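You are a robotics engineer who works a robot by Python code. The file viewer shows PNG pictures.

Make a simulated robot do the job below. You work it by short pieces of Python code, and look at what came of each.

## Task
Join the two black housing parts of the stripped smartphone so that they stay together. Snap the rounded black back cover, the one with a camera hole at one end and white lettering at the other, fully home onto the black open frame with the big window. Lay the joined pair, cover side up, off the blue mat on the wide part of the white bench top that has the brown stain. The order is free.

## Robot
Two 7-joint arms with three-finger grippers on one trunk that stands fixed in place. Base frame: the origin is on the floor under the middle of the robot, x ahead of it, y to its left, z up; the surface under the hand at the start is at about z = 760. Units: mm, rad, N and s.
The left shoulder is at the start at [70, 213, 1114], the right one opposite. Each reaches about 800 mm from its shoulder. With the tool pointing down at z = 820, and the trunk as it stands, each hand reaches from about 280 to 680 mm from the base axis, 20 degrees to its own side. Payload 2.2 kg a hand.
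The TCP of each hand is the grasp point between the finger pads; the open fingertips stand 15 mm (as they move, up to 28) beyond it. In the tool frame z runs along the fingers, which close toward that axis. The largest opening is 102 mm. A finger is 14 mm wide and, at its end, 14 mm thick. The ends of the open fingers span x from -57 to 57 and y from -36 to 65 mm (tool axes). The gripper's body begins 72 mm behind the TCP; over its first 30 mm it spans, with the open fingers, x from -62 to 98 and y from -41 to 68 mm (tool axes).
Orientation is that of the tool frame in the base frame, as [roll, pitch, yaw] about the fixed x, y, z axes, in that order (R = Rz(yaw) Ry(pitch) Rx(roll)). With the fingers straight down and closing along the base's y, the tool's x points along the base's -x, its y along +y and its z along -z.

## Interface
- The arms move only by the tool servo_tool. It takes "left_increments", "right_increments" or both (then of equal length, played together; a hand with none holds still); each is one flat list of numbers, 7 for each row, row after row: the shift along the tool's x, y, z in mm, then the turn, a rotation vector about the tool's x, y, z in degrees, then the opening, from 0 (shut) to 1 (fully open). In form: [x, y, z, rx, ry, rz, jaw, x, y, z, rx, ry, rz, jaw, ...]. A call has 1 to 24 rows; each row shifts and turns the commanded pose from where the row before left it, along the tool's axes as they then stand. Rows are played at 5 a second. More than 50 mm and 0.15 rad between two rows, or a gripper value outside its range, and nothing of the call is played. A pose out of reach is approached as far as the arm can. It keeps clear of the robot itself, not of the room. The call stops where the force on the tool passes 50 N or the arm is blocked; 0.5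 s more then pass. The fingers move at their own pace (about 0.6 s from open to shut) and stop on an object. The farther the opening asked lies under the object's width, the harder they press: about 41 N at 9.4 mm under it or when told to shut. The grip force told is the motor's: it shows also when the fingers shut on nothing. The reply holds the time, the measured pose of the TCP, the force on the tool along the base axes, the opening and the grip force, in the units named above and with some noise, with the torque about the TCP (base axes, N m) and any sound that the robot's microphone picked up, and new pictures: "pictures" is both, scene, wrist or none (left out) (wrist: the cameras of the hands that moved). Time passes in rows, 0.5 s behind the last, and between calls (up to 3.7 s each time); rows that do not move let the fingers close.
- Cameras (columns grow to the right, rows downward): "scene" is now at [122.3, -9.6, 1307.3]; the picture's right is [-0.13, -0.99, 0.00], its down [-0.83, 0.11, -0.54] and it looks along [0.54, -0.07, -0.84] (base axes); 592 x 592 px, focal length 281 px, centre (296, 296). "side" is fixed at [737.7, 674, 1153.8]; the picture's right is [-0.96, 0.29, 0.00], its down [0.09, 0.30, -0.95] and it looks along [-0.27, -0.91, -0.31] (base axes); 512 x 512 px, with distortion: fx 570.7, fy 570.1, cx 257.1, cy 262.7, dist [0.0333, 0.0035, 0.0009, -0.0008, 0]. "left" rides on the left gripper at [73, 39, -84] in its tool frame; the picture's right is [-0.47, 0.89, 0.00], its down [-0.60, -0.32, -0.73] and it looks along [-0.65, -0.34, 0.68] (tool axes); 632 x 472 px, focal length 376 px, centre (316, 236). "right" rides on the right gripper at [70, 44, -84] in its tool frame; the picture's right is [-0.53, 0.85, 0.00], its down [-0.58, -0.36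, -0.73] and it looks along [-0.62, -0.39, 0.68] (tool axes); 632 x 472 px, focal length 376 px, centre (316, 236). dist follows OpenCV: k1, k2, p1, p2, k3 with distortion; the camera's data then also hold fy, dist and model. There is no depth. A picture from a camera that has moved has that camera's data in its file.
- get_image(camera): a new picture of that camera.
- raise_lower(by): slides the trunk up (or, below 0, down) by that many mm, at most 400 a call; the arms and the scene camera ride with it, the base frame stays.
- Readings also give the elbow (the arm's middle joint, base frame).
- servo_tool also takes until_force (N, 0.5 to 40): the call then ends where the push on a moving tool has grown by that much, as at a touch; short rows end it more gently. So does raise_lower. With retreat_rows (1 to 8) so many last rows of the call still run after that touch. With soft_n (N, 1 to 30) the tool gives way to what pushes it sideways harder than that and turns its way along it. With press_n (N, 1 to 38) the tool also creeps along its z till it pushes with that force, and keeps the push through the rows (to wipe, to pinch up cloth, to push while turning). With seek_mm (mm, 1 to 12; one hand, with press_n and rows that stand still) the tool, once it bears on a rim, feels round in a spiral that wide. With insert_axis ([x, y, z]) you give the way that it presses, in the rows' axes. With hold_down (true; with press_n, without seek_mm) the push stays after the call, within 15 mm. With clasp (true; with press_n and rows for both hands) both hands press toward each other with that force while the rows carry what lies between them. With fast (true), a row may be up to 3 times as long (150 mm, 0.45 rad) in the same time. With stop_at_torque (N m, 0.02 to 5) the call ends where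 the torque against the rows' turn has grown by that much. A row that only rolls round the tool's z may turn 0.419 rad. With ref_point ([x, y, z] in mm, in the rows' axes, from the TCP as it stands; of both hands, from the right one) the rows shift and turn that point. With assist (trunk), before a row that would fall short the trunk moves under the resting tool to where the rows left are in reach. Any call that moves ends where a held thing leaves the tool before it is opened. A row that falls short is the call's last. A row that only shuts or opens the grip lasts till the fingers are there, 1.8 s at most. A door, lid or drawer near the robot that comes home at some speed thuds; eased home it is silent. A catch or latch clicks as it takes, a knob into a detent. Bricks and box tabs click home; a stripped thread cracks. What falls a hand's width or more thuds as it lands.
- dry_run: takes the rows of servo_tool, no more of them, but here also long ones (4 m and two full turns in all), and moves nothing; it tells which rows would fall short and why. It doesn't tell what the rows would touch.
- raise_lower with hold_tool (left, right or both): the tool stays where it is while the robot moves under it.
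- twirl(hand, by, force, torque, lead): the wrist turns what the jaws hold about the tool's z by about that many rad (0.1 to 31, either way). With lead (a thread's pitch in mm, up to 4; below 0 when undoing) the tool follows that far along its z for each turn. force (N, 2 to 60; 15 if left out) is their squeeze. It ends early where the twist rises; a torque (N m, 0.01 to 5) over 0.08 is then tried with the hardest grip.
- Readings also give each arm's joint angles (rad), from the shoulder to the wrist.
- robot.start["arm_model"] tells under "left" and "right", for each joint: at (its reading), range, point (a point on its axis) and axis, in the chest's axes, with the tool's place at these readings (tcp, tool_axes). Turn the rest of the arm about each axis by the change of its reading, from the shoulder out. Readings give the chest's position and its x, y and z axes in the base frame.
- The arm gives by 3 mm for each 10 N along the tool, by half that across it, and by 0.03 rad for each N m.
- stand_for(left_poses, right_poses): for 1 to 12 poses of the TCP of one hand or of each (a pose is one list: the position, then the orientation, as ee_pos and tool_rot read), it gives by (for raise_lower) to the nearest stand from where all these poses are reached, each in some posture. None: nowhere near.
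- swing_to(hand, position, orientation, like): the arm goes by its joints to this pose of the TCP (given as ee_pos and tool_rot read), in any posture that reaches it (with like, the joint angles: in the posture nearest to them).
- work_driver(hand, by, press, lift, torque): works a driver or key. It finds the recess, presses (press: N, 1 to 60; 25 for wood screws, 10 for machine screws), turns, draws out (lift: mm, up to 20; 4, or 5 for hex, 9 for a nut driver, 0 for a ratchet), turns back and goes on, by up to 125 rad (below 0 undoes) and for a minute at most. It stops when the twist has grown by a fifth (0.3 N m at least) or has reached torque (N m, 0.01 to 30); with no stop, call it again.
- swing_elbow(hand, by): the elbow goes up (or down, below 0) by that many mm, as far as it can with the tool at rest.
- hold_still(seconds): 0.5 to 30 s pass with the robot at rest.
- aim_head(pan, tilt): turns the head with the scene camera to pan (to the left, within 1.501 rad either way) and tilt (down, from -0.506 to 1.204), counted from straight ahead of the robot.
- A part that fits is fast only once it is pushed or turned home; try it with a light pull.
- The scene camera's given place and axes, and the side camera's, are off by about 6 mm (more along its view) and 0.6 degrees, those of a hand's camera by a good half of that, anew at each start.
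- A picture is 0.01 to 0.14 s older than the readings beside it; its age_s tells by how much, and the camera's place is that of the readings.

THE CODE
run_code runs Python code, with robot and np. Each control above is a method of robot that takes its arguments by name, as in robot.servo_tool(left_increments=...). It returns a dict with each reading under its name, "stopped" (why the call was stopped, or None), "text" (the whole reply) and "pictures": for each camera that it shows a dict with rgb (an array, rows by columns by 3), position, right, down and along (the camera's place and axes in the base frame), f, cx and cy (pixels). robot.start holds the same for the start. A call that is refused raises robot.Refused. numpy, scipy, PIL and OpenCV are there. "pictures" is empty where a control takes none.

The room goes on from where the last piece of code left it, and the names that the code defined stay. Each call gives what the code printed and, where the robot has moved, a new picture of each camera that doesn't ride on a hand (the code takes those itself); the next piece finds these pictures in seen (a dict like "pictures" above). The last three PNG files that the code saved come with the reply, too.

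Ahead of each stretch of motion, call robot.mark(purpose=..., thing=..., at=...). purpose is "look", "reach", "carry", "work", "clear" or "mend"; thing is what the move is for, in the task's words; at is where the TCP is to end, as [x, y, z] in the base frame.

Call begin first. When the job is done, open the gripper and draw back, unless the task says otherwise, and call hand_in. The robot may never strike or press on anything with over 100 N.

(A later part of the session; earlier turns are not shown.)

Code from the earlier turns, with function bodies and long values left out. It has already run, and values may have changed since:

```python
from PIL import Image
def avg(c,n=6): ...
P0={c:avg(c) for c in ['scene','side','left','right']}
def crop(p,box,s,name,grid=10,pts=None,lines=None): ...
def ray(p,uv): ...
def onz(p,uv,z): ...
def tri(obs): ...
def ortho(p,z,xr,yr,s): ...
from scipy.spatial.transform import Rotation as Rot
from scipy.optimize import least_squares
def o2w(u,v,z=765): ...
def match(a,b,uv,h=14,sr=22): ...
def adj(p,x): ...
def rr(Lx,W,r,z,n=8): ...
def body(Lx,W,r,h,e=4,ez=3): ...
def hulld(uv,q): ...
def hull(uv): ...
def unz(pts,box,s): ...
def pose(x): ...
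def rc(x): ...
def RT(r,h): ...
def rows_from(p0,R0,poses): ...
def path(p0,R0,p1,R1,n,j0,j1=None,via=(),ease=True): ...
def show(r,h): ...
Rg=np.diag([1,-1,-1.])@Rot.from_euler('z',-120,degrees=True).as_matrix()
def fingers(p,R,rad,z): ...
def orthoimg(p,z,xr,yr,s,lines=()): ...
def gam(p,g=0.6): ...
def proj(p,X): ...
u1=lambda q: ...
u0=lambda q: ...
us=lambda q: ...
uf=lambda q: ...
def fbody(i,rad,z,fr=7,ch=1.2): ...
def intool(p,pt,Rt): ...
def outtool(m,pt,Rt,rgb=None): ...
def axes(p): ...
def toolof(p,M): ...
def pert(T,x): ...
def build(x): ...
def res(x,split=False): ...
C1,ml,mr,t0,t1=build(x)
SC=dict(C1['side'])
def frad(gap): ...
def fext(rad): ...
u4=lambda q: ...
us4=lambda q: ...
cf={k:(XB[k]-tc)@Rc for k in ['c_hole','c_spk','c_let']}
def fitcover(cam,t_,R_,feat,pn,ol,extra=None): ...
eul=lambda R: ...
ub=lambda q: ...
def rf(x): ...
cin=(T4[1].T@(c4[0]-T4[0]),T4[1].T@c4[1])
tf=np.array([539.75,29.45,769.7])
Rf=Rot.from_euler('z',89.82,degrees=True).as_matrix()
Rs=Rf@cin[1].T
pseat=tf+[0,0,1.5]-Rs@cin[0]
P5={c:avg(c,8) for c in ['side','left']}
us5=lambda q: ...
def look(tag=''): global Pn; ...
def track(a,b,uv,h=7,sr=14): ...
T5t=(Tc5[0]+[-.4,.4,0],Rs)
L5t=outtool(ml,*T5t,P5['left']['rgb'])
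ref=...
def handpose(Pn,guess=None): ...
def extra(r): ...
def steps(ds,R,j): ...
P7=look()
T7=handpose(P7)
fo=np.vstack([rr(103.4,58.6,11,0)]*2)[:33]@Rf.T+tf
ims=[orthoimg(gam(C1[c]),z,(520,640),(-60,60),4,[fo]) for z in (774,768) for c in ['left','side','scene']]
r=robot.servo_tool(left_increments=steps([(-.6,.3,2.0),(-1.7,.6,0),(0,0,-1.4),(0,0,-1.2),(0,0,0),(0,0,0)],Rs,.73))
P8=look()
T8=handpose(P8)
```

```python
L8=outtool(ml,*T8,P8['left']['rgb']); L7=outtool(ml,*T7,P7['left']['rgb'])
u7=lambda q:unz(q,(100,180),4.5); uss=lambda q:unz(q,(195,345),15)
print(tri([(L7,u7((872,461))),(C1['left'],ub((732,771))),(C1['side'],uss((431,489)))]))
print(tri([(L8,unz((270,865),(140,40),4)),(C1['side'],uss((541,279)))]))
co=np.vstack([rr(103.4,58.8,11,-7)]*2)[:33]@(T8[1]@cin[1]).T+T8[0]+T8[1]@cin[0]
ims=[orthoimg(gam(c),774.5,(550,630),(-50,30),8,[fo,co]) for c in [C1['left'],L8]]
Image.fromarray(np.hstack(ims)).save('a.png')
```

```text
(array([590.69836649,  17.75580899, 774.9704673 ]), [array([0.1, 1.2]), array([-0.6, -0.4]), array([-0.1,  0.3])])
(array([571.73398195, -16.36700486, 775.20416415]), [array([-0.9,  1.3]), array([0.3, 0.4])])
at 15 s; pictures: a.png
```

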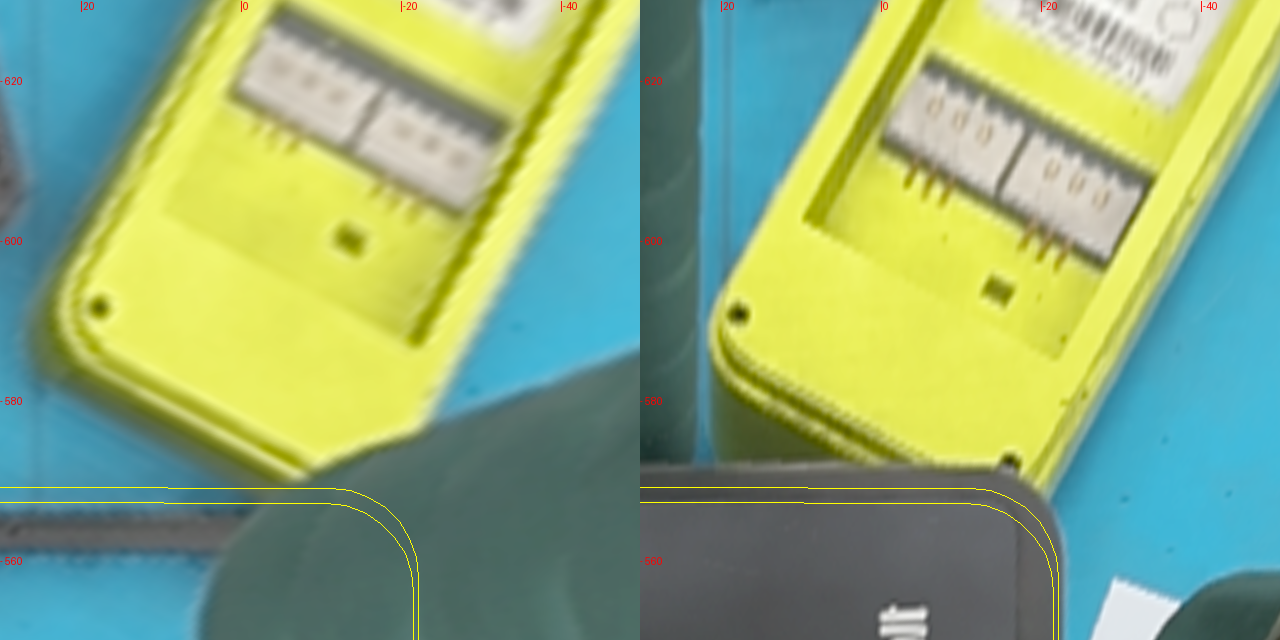

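```python
robot.mark(purpose='mend',thing='black back cover, caught on the yellow phone',at=(pseat+[-5,3,6.5]).round(1).tolist())
r=robot.servo_tool(left_increments=steps([(-.8,.6,3.0),(-2,1.6,0),(0,0,-1.3),(0,0,-1.0),(0,0,0),(0,0,0)],Rs,.73)); show(r,'left'); extra(r)
P9=look(); T9=handpose(P9)
```

```text
{'stopped': None, 'time': 16.3, 'ee_pos': [521.7, 34.1, 791.8], 'tool_rot': [-3.139, -0.001, -2.609], 'ft_force': [0.7, -0.5, 0.4], 'mean force': [-0.26, 0.08, 0.16], 'moment': [-0.03, 0.0, -0.03], 'finger_gap': 80.3, 'grip_force': 36.9, 'joint angles': [1.37, 0.246, -1.628, 1.29, -1.731, 1.414, -1.55], 'elbow': [360.3, 257.9, 1051.7], "left joints allow a turn about the tool's z of": [1.396, -5.061], 'chest position': [-0.3, -0.3, 1114.4]}
[]
16 med 0.48 cover-seat [-5.04  3.61  5.97] [-0.    0.06 89.84]
at 16 s; pictures: scene, side, a.png, c.png
```

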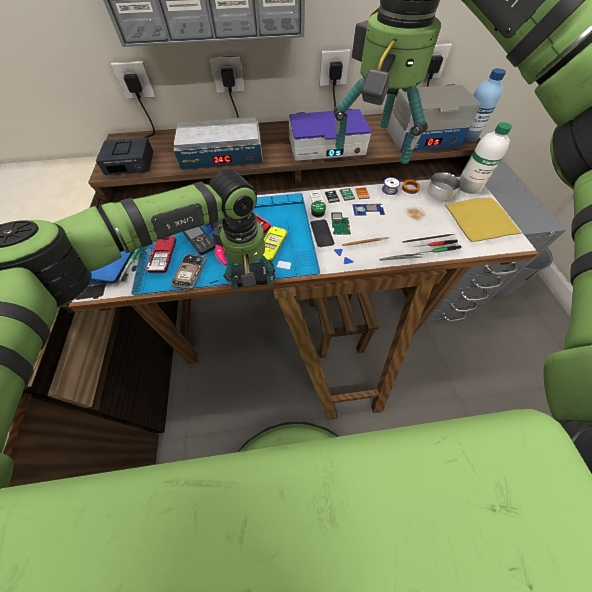

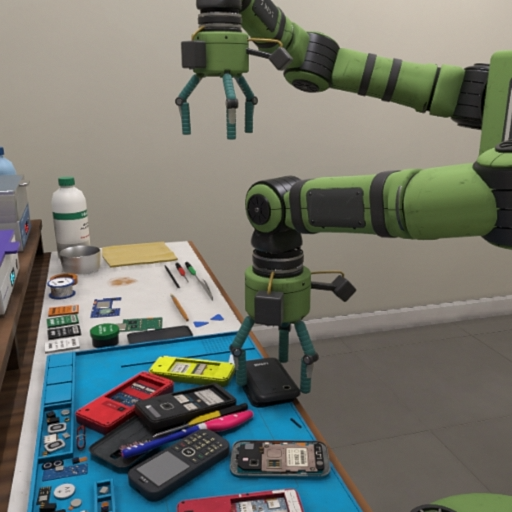

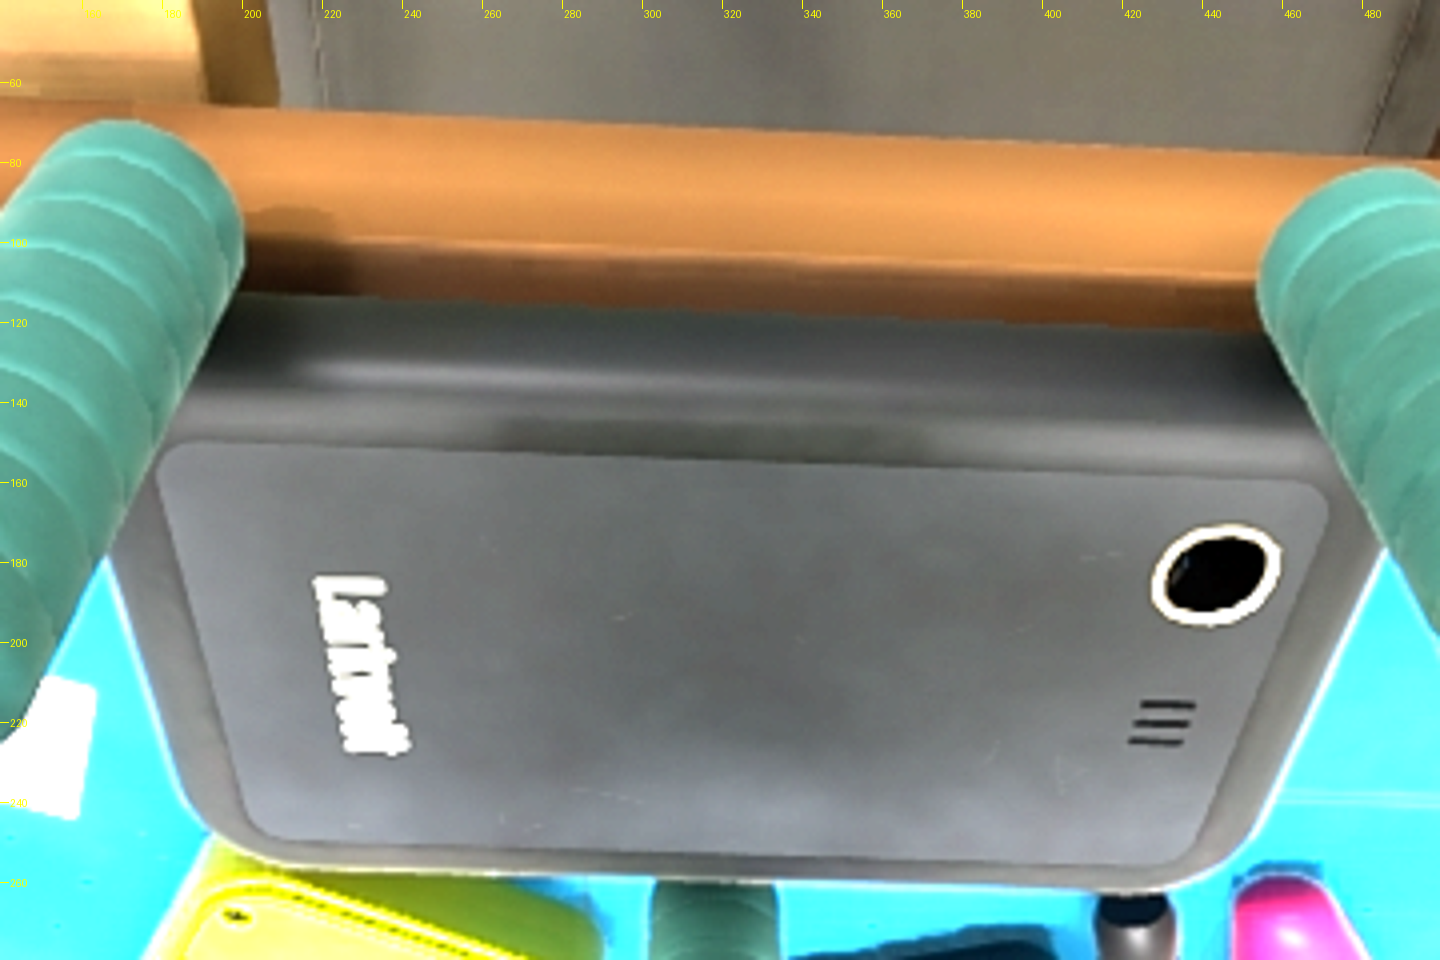

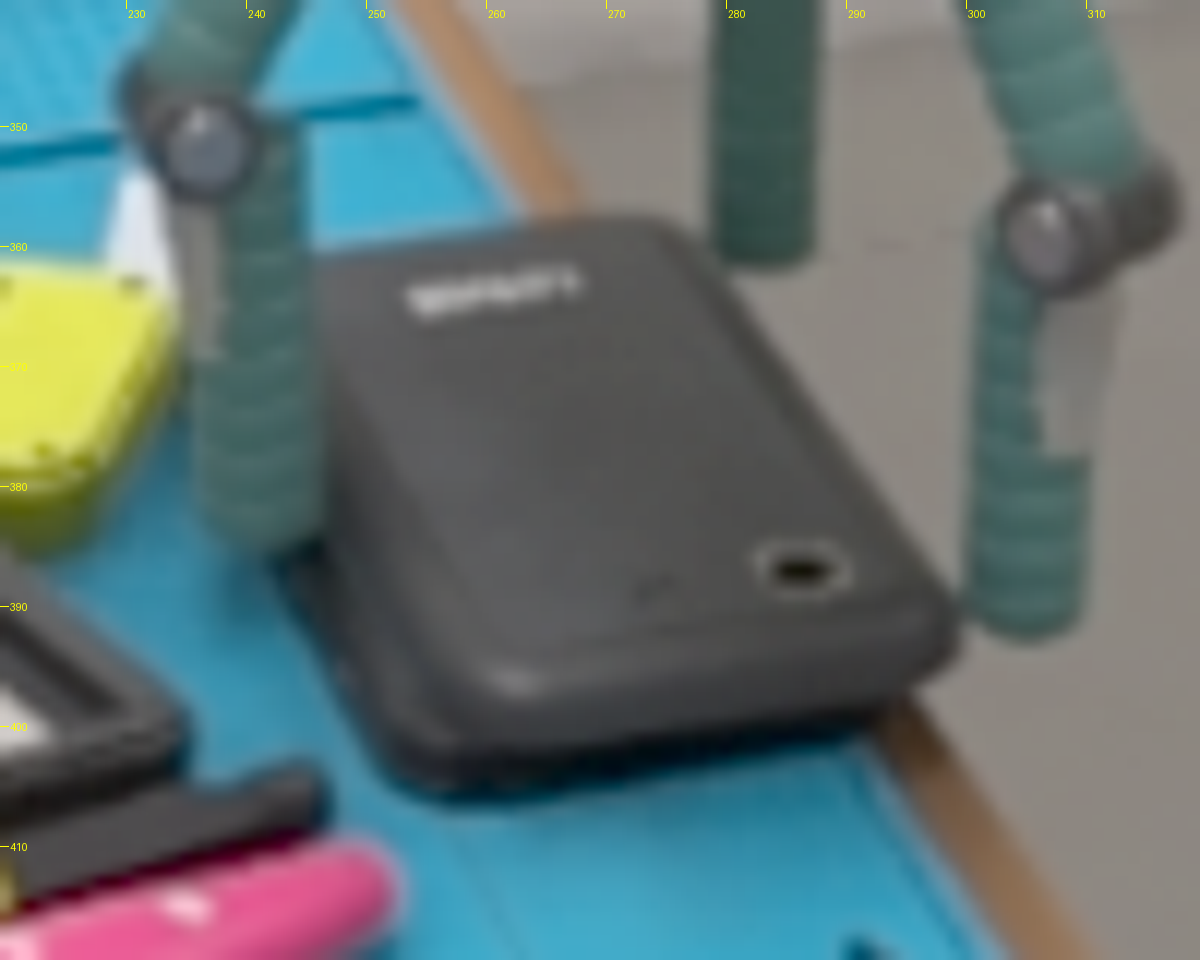

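```python
robot.mark(purpose='mend',thing='black back cover, making room beside the yellow phone',at=(pseat+[0,0,6]).round(1).tolist())
r=robot.servo_tool(left_increments=steps([(2.4,-1.7,.4),(2.6,-1.8,0),(2.4,-1.6,0),(0,0,0),(-2.4,1.5,-.2),(0,0,0),(0,0,0)],Rs,.73)); show(r,'left'); extra(r)
ref=[q for i,q in enumerate(ref) if i<5 or q[0][0]>340]
P10=look(); T10=handpose(P10)
```

```text
{'stopped': None, 'time': 17.8, 'ee_pos': [527.6, 29.1, 791.1], 'tool_rot': [-3.137, 0.001, -2.609], 'ft_force': [1.5, -0.7, -0.5], 'mean force': [-0.55, 0.11, 0.39], 'moment': [0.0, -0.02, 0.01], 'finger_gap': 80.3, 'grip_force': 37.3, 'joint angles': [1.37, 0.223, -1.625, 1.25, -1.728, 1.414, -1.567], 'elbow': [362.2, 252.6, 1053.3], "left joints allow a turn about the tool's z of": [1.396, -5.061], 'chest position': [-0.3, -0.3, 1114.4]}
[]
11 med 0.29 cover-seat [-0.    0.    5.95] [-0.07  0.1  89.69]
at 18 s; pictures: scene, side, a.png, c.png
```

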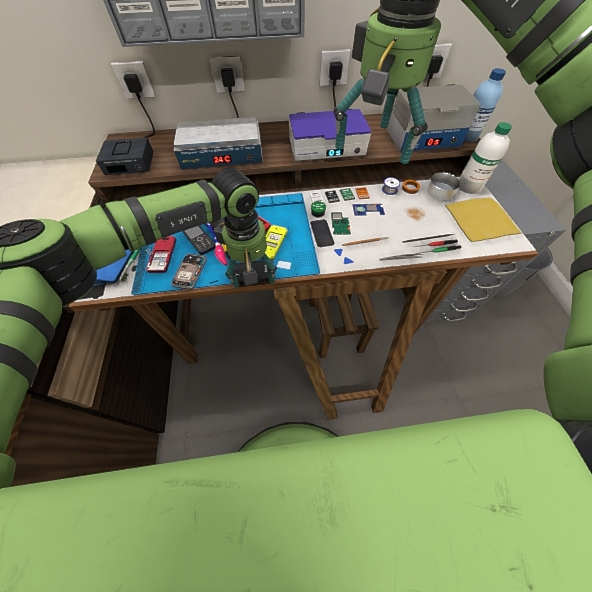

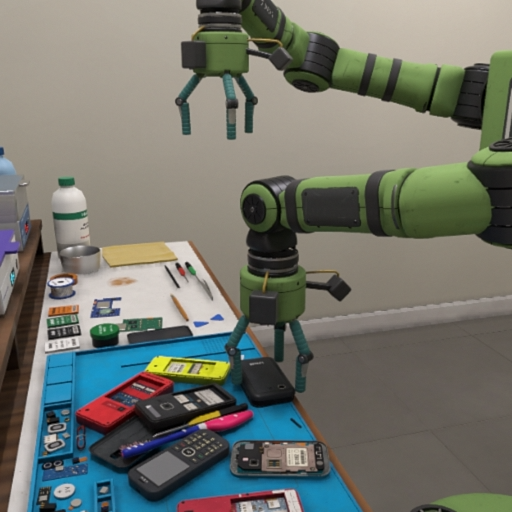

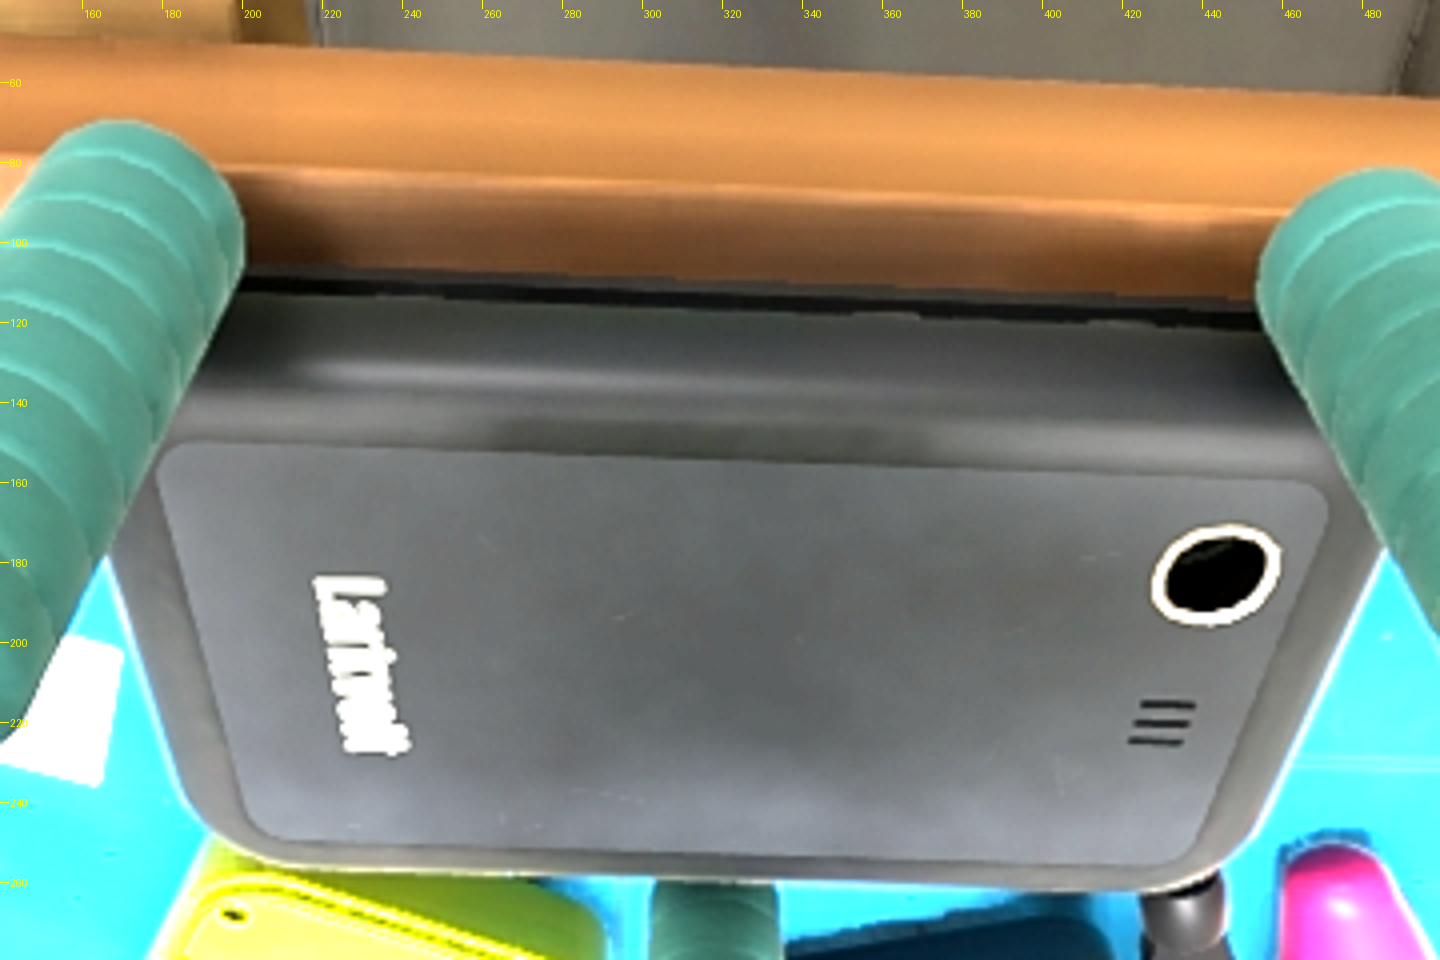

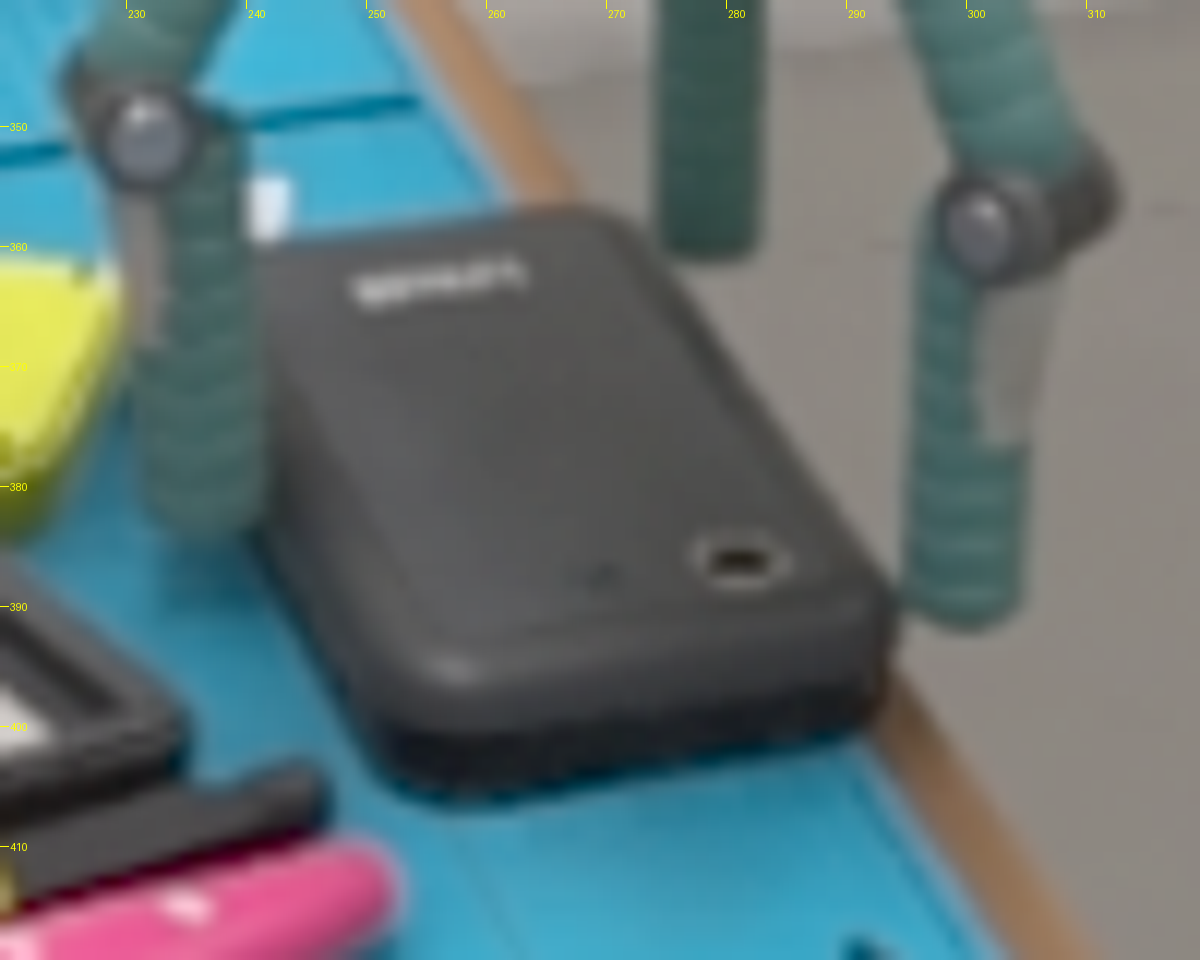

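```python
robot.mark(purpose='work',thing='black back cover onto the frame',at=pseat.round(1).tolist())
r=robot.servo_tool(left_increments=steps([(0,0,-1.5)]*4+[(0,0,0)]*2,Rs,.73)); show(r,'left'); extra(r)
ref=ref[3:]
P11=look(); T11=handpose(P11)
```

```text
{'stopped': None, 'time': 19.1, 'ee_pos': [526.5, 29.2, 786.9], 'tool_rot': [-3.139, 0.001, -2.609], 'ft_force': [0.4, -0.1, 1.7], 'mean force': [-0.08, 0.28, 0.78], 'moment': [0.01, 0.01, 0.01], 'finger_gap': 80.3, 'grip_force': 37.2, 'joint angles': [1.361, 0.223, -1.63, 1.244, -1.733, 1.405, -1.569], 'elbow': [362.6, 252.5, 1049.5], "left joints allow a turn about the tool's z of": [1.396, -5.061], 'chest position': [-0.5, -0.4, 1114.5]}
[]
10 med 0.33 cover-seat [-0.64 -0.04  1.13] [ 0.27 -0.07 89.76]
at 19 s; pictures: scene, side, a.png, c.png
```

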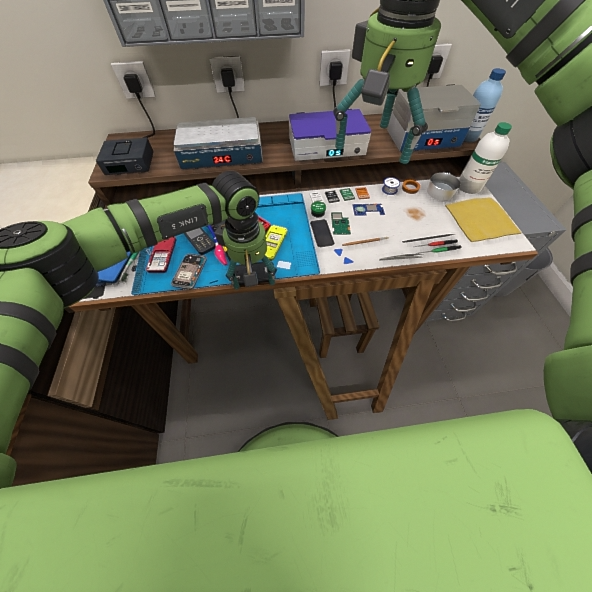

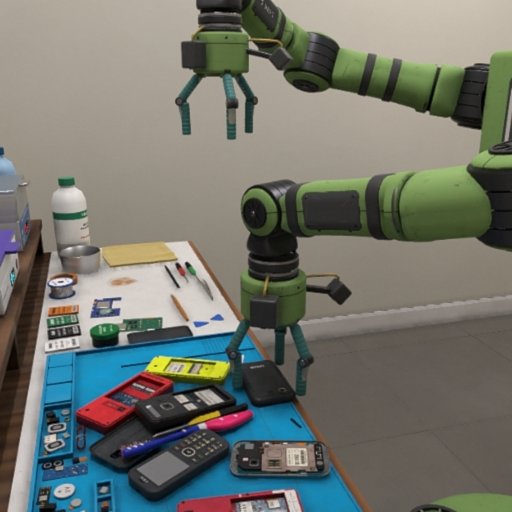

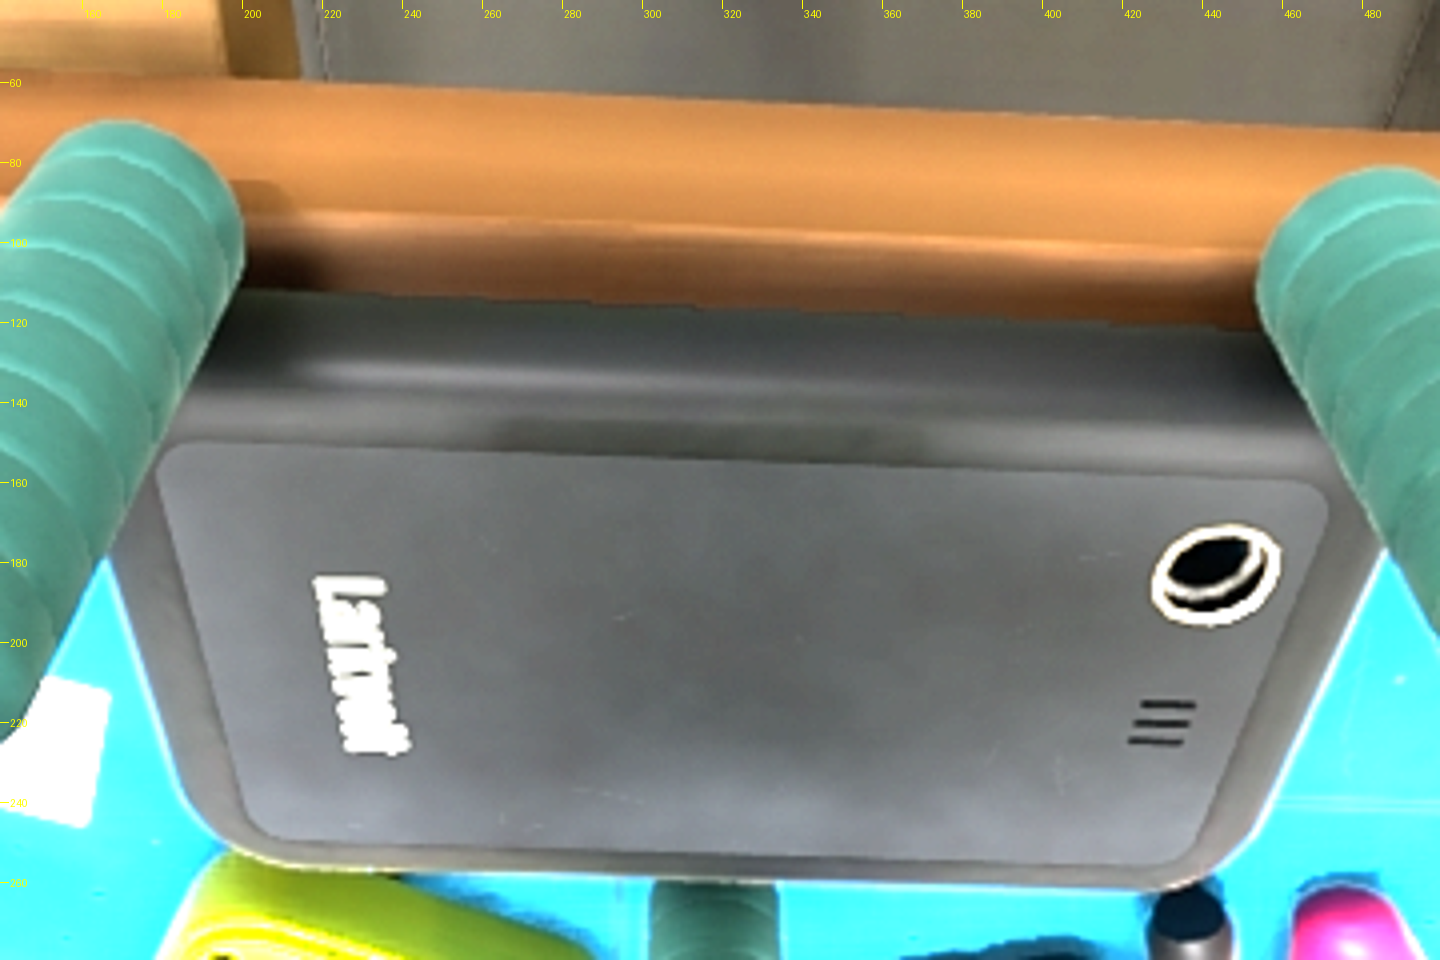

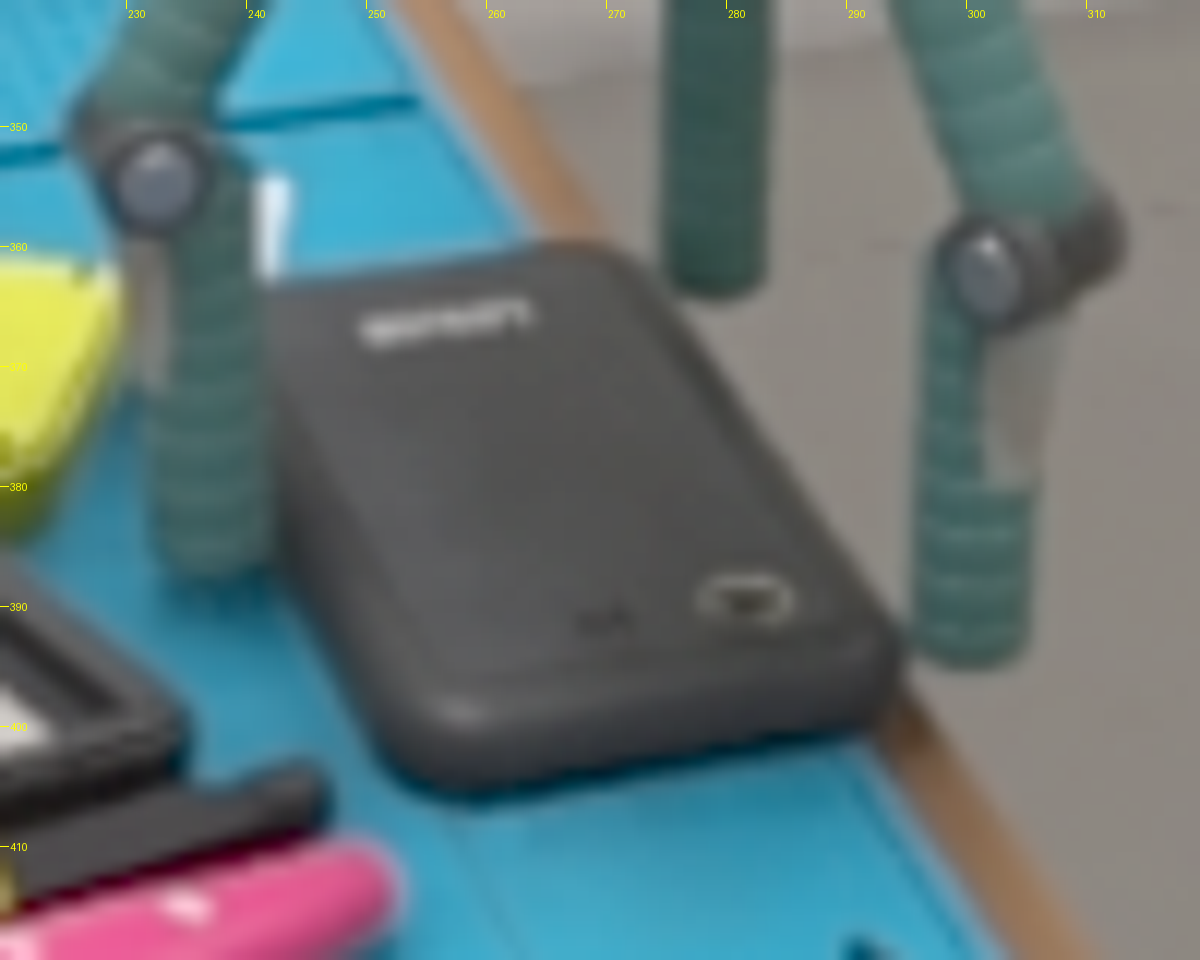

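```python
r=robot.servo_tool(left_increments=steps([(0,0,0)]*8,Rs,.71),press_n=25); show(r,'left'); extra(r)
P12=look(); T12=handpose(P12)
```

```text
{'stopped': None, 'time': 21.6, 'ee_pos': [526.6, 30.3, 784.1], 'tool_rot': [-3.13, 0.0, -2.61], 'ft_force': [-3.6, 3.8, 24.0], 'mean force': [-2.39, 4.15, 23.8], 'moment': [-0.12, 0.12, -0.03], 'finger_gap': 80.9, 'grip_force': 36.6, 'joint angles': [1.354, 0.222, -1.628, 1.234, -1.737, 1.393, -1.58], 'elbow': [360.9, 251.5, 1049.8], "left joints allow a turn about the tool's z of": [1.396, -4.712], 'chest position': [-3.4, 0.7, 1114.4]}
['heard: snap']
9 med 0.28 cover-seat [-0.5  -0.25 -0.41] [ 0.34  0.18 89.79]
at 22 s; pictures: scene, side, a.png, c.png
```

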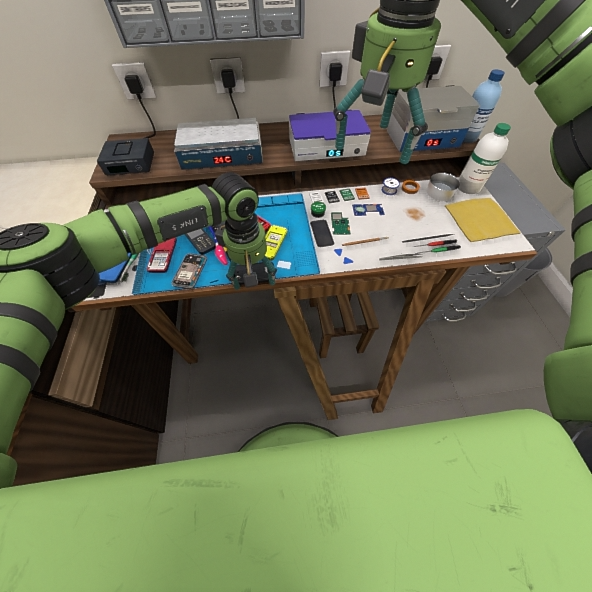

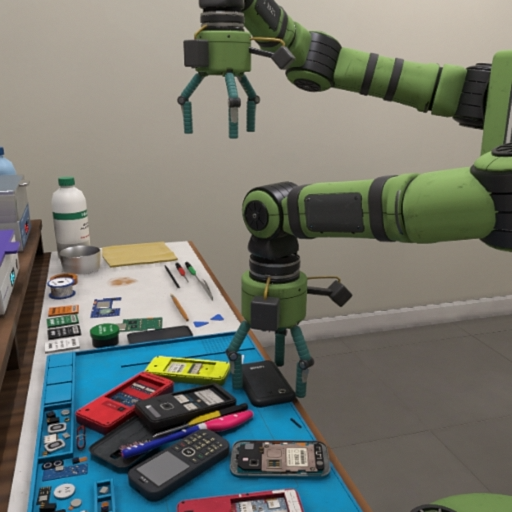

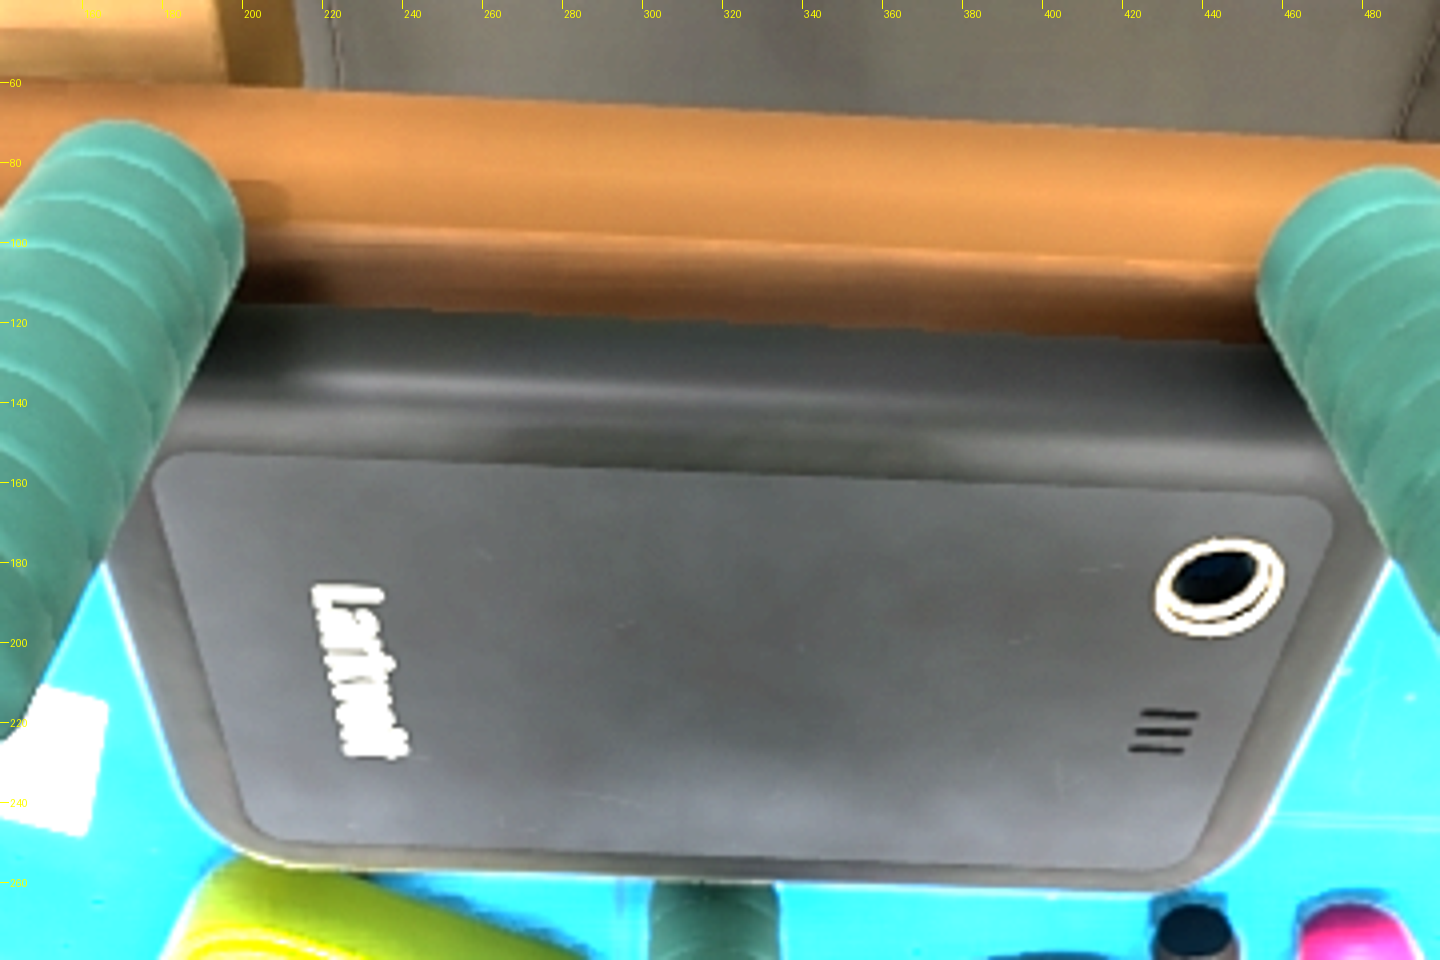

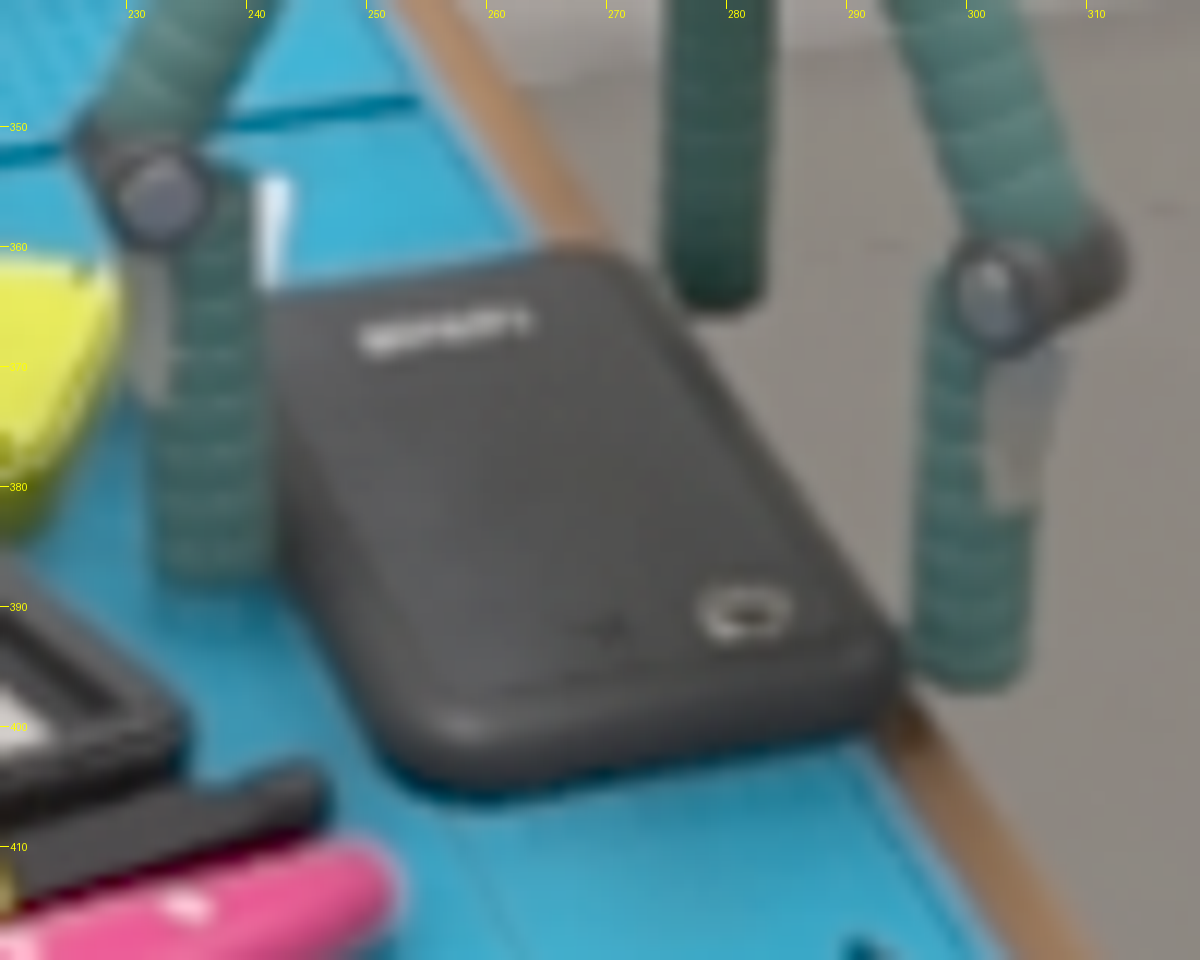

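```python
u6=lambda q:unz(q,(140,40),4)
def inhand(Pn):
    # cover pose in the tool, by tracking its marks and panel corners from the picture P5
    pts=[(u4((1217,735)),16),(u4((1162,884)),10),(u4((350,760)),12),(u4((375,895)),12),(u4((175,620)),9),(u4((1310,660)),9),(u4((260,985)),7),(u4((1180,1010)),6)]
    obs=[]
    for uv,h in pts:
        q,m=track(P5['left']['rgb'],Pn['left']['rgb'],uv,h,8)
        o,d=ray(ml,uv); n=cin[1][:,2]; X=o+d*((cin[0]-o)@n)/(d@n)
        if m>.8: obs.append((cin[1].T@(X-cin[0]),q))
    def f(x):
        t,R=pert(cin,x); return np.concatenate([(proj(ml,R@X+t)[0]-q)/.3 for X,q in obs])
    s=least_squares(f,np.zeros(6),x_scale='jac',loss='soft_l1'); print(len(obs),np.abs(s.fun).max().round(1)); return pert(cin,s.x)
for Pn_,T in [(P11,T11),(P12,T12)]:
    c=inhand(Pn_); print('in hand shift',(Rs@(c[0]-cin[0])).round(2),eul(Rs@c[1]))
    old=cin
    obs=[]
    for uv,z,h in ref:
        q,m=track(P5['left']['rgb'],Pn_['left']['rgb'],uv,h,30)
        if m>.8: obs.append((onz(L5t,uv,z),q))
    so=[]
    for k,uv in [('c_hole',us5((745,518))),('c_let',us5((446,244)))]:
        q,m=track(P5['side']['rgb'],Pn_['side']['rgb'],uv,5 if k=='c_hole' else 8,12)
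        print(k,q-uv)
        so.append((c[0]+c[1]@cf[k],q-uv+proj(SC,T5t[0]+T5t[1]@(cin[0]+cin[1]@cf[k]))[0]))
    def f(x):
        T=pert(T5t,x); cam=outtool(ml,*T)
        return np.concatenate([(proj(cam,X)[0]-q)/.4 for X,q in obs]+[(proj(SC,T[0]+T[1]@X)[0]-q)/.2 for X,q in so])
    s=least_squares(f,np.r_[0,0,-10,0,0,0.],loss='soft_l1',x_scale='jac'); Tq=pert(T5t,s.x)
    pair=(Tq[0]+Tq[1]@c[0],Tq[1]@c[1]); print('cover',pair[0].round(2),eul(pair[1]),'tcp',Tq[0].round(1))
print(robot.dry_run(right_increments=rows_from(*RT(r,'right'),[(np.array([527,29,860.]),Rs,1),(np.array([527,29,786.]),Rs,1),(np.array([527,29,850.]),Rs,1),(np.array([635,-335,850.]),Rs,1),(np.array([635,-335,783.]),Rs,1)]))['text'])
C1['right']['rgb']=P0['right']['rgb']
tp=np.array([648,-335,769.]); pp=tp+[-12,0,15]
Image.fromarray(orthoimg(C1['right'],761,(520,780),(-540,-140),3,[np.vstack([rr(103.4,58.6,11,0)]*2)[:33]@Rf.T+tp]+fingers(pp,Rs,48.5,0)+fingers(pp,Rs,58,0))).save('a.png')
```

```text
7 0.5
in hand shift [ 0.  0. -0.] [-0.12  0.04 89.8 ]
c_hole [0.         7.16666667]
c_let [0.33333333 6.66666667]
cover [539.13  29.55 772.15] [ 0.02  0.05 89.67] tcp [527.   29.3 787.1]
6 0.6
in hand shift [ 0.04 -0.01  0.83] [ 1.59 -0.33 89.9 ]
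c_hole [-5.33333333  9.        ]
c_let [0.16666667 7.33333333]
cover [539.54  29.59 770.87] [ 1.45  0.15 89.71] tcp [527.3  29.5 784.9]
right hand would fall short: row 1, 2, 3, 4, 5 (row 1: the arm would meet the other arm; short by 142.0 mm and 0.244 rad; the last pose is in reach with the trunk moved by -100.0 mm; with assist the robot looks for a place from which the rows are in reach)
at 22 s; pictures: scene, side, a.png
```

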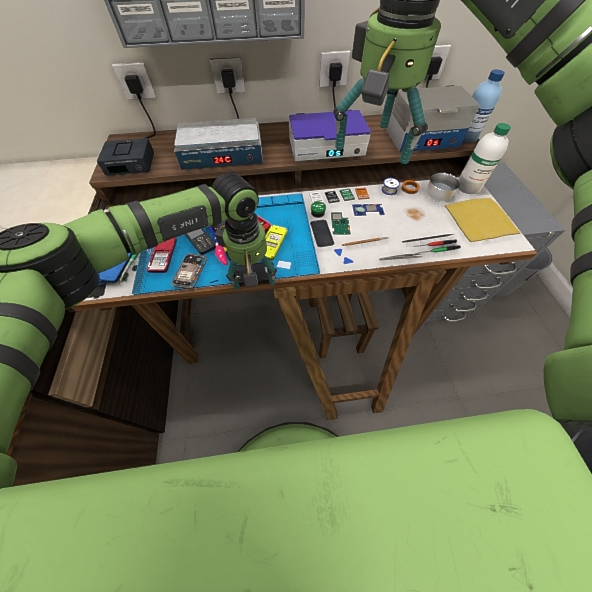

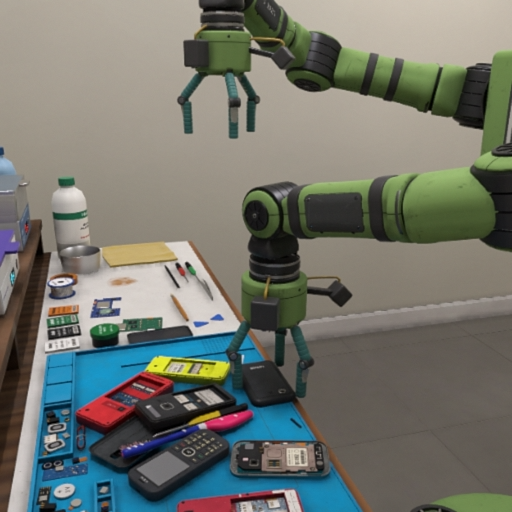

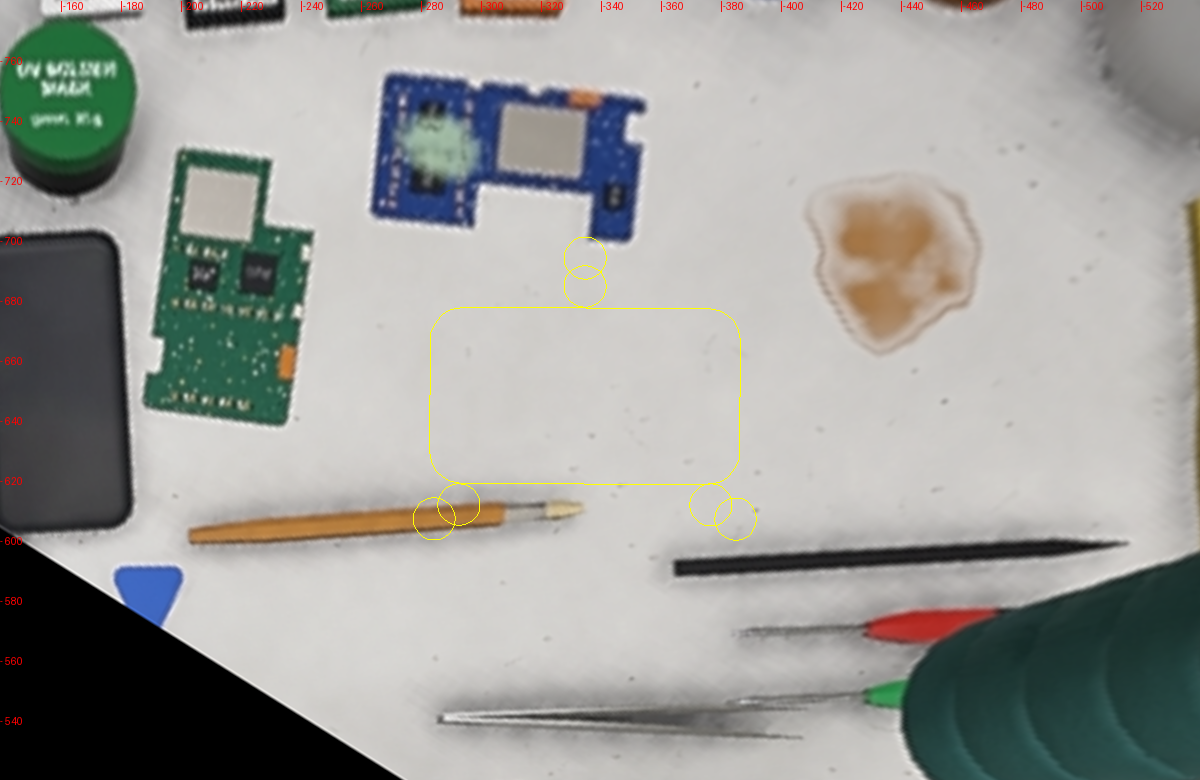

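```python
def placepose(c,yaw,lean):
    Rp=Rot.from_euler('z',90+yaw,degrees=True).as_matrix()@Rot.from_euler('x',-lean,degrees=True).as_matrix()
    return np.array([c[0],c[1],761.])+Rp@np.array([0,12.1,23]),Rp@Rg
pl=lambda T:[float(v) for v in (*T[0],*Rot.from_matrix(T[1]).as_euler('xyz'))]
for c,yaw,lean in [((657,-311),-5,0),((657,-311),-5,1.5),((657,-311),-5,2.5),((657,-311),-5,3.5),((657,-311),-5,5),((660,-311),0,1.5),((660,-311),0,3)]:
    T=placepose(c,yaw,lean)
    print(c,yaw,lean,T[0].round(1),robot.stand_for(right_poses=[pl(T),pl((T[0]+[0,0,50],T[1]))])['text'])
T=placepose((657,-311),-5,2.5)
Image.fromarray(orthoimg(C1['right'],764,(520,780),(-540,-140),3,[np.vstack([rr(103.4,58.6,11,0)]*2)[:33]@Rot.from_euler('z',85,degrees=True).as_matrix().T+[657,-311,0]]+fingers(*T,48.5,21)+fingers(*T,53,19))).save('a.png')
```

```text
(657, -311) -5 0 [ 644.9 -309.9  784. ] by: None
(657, -311) -5 1.5 [ 644.4 -309.9  783.7] by: None
(657, -311) -5 2.5 [ 644.  -309.9  783.5] by: None
(657, -311) -5 3.5 [ 643.6 -309.8  783.2] by: None
(657, -311) -5 5 [ 643.  -309.8  782.9] by: None
(660, -311) 0 1.5 [ 647.3 -311.   783.7] by: None
(660, -311) 0 3 [ 646.7 -311.   783.3] by: None
at 22 s; pictures: scene, side, a.png
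```

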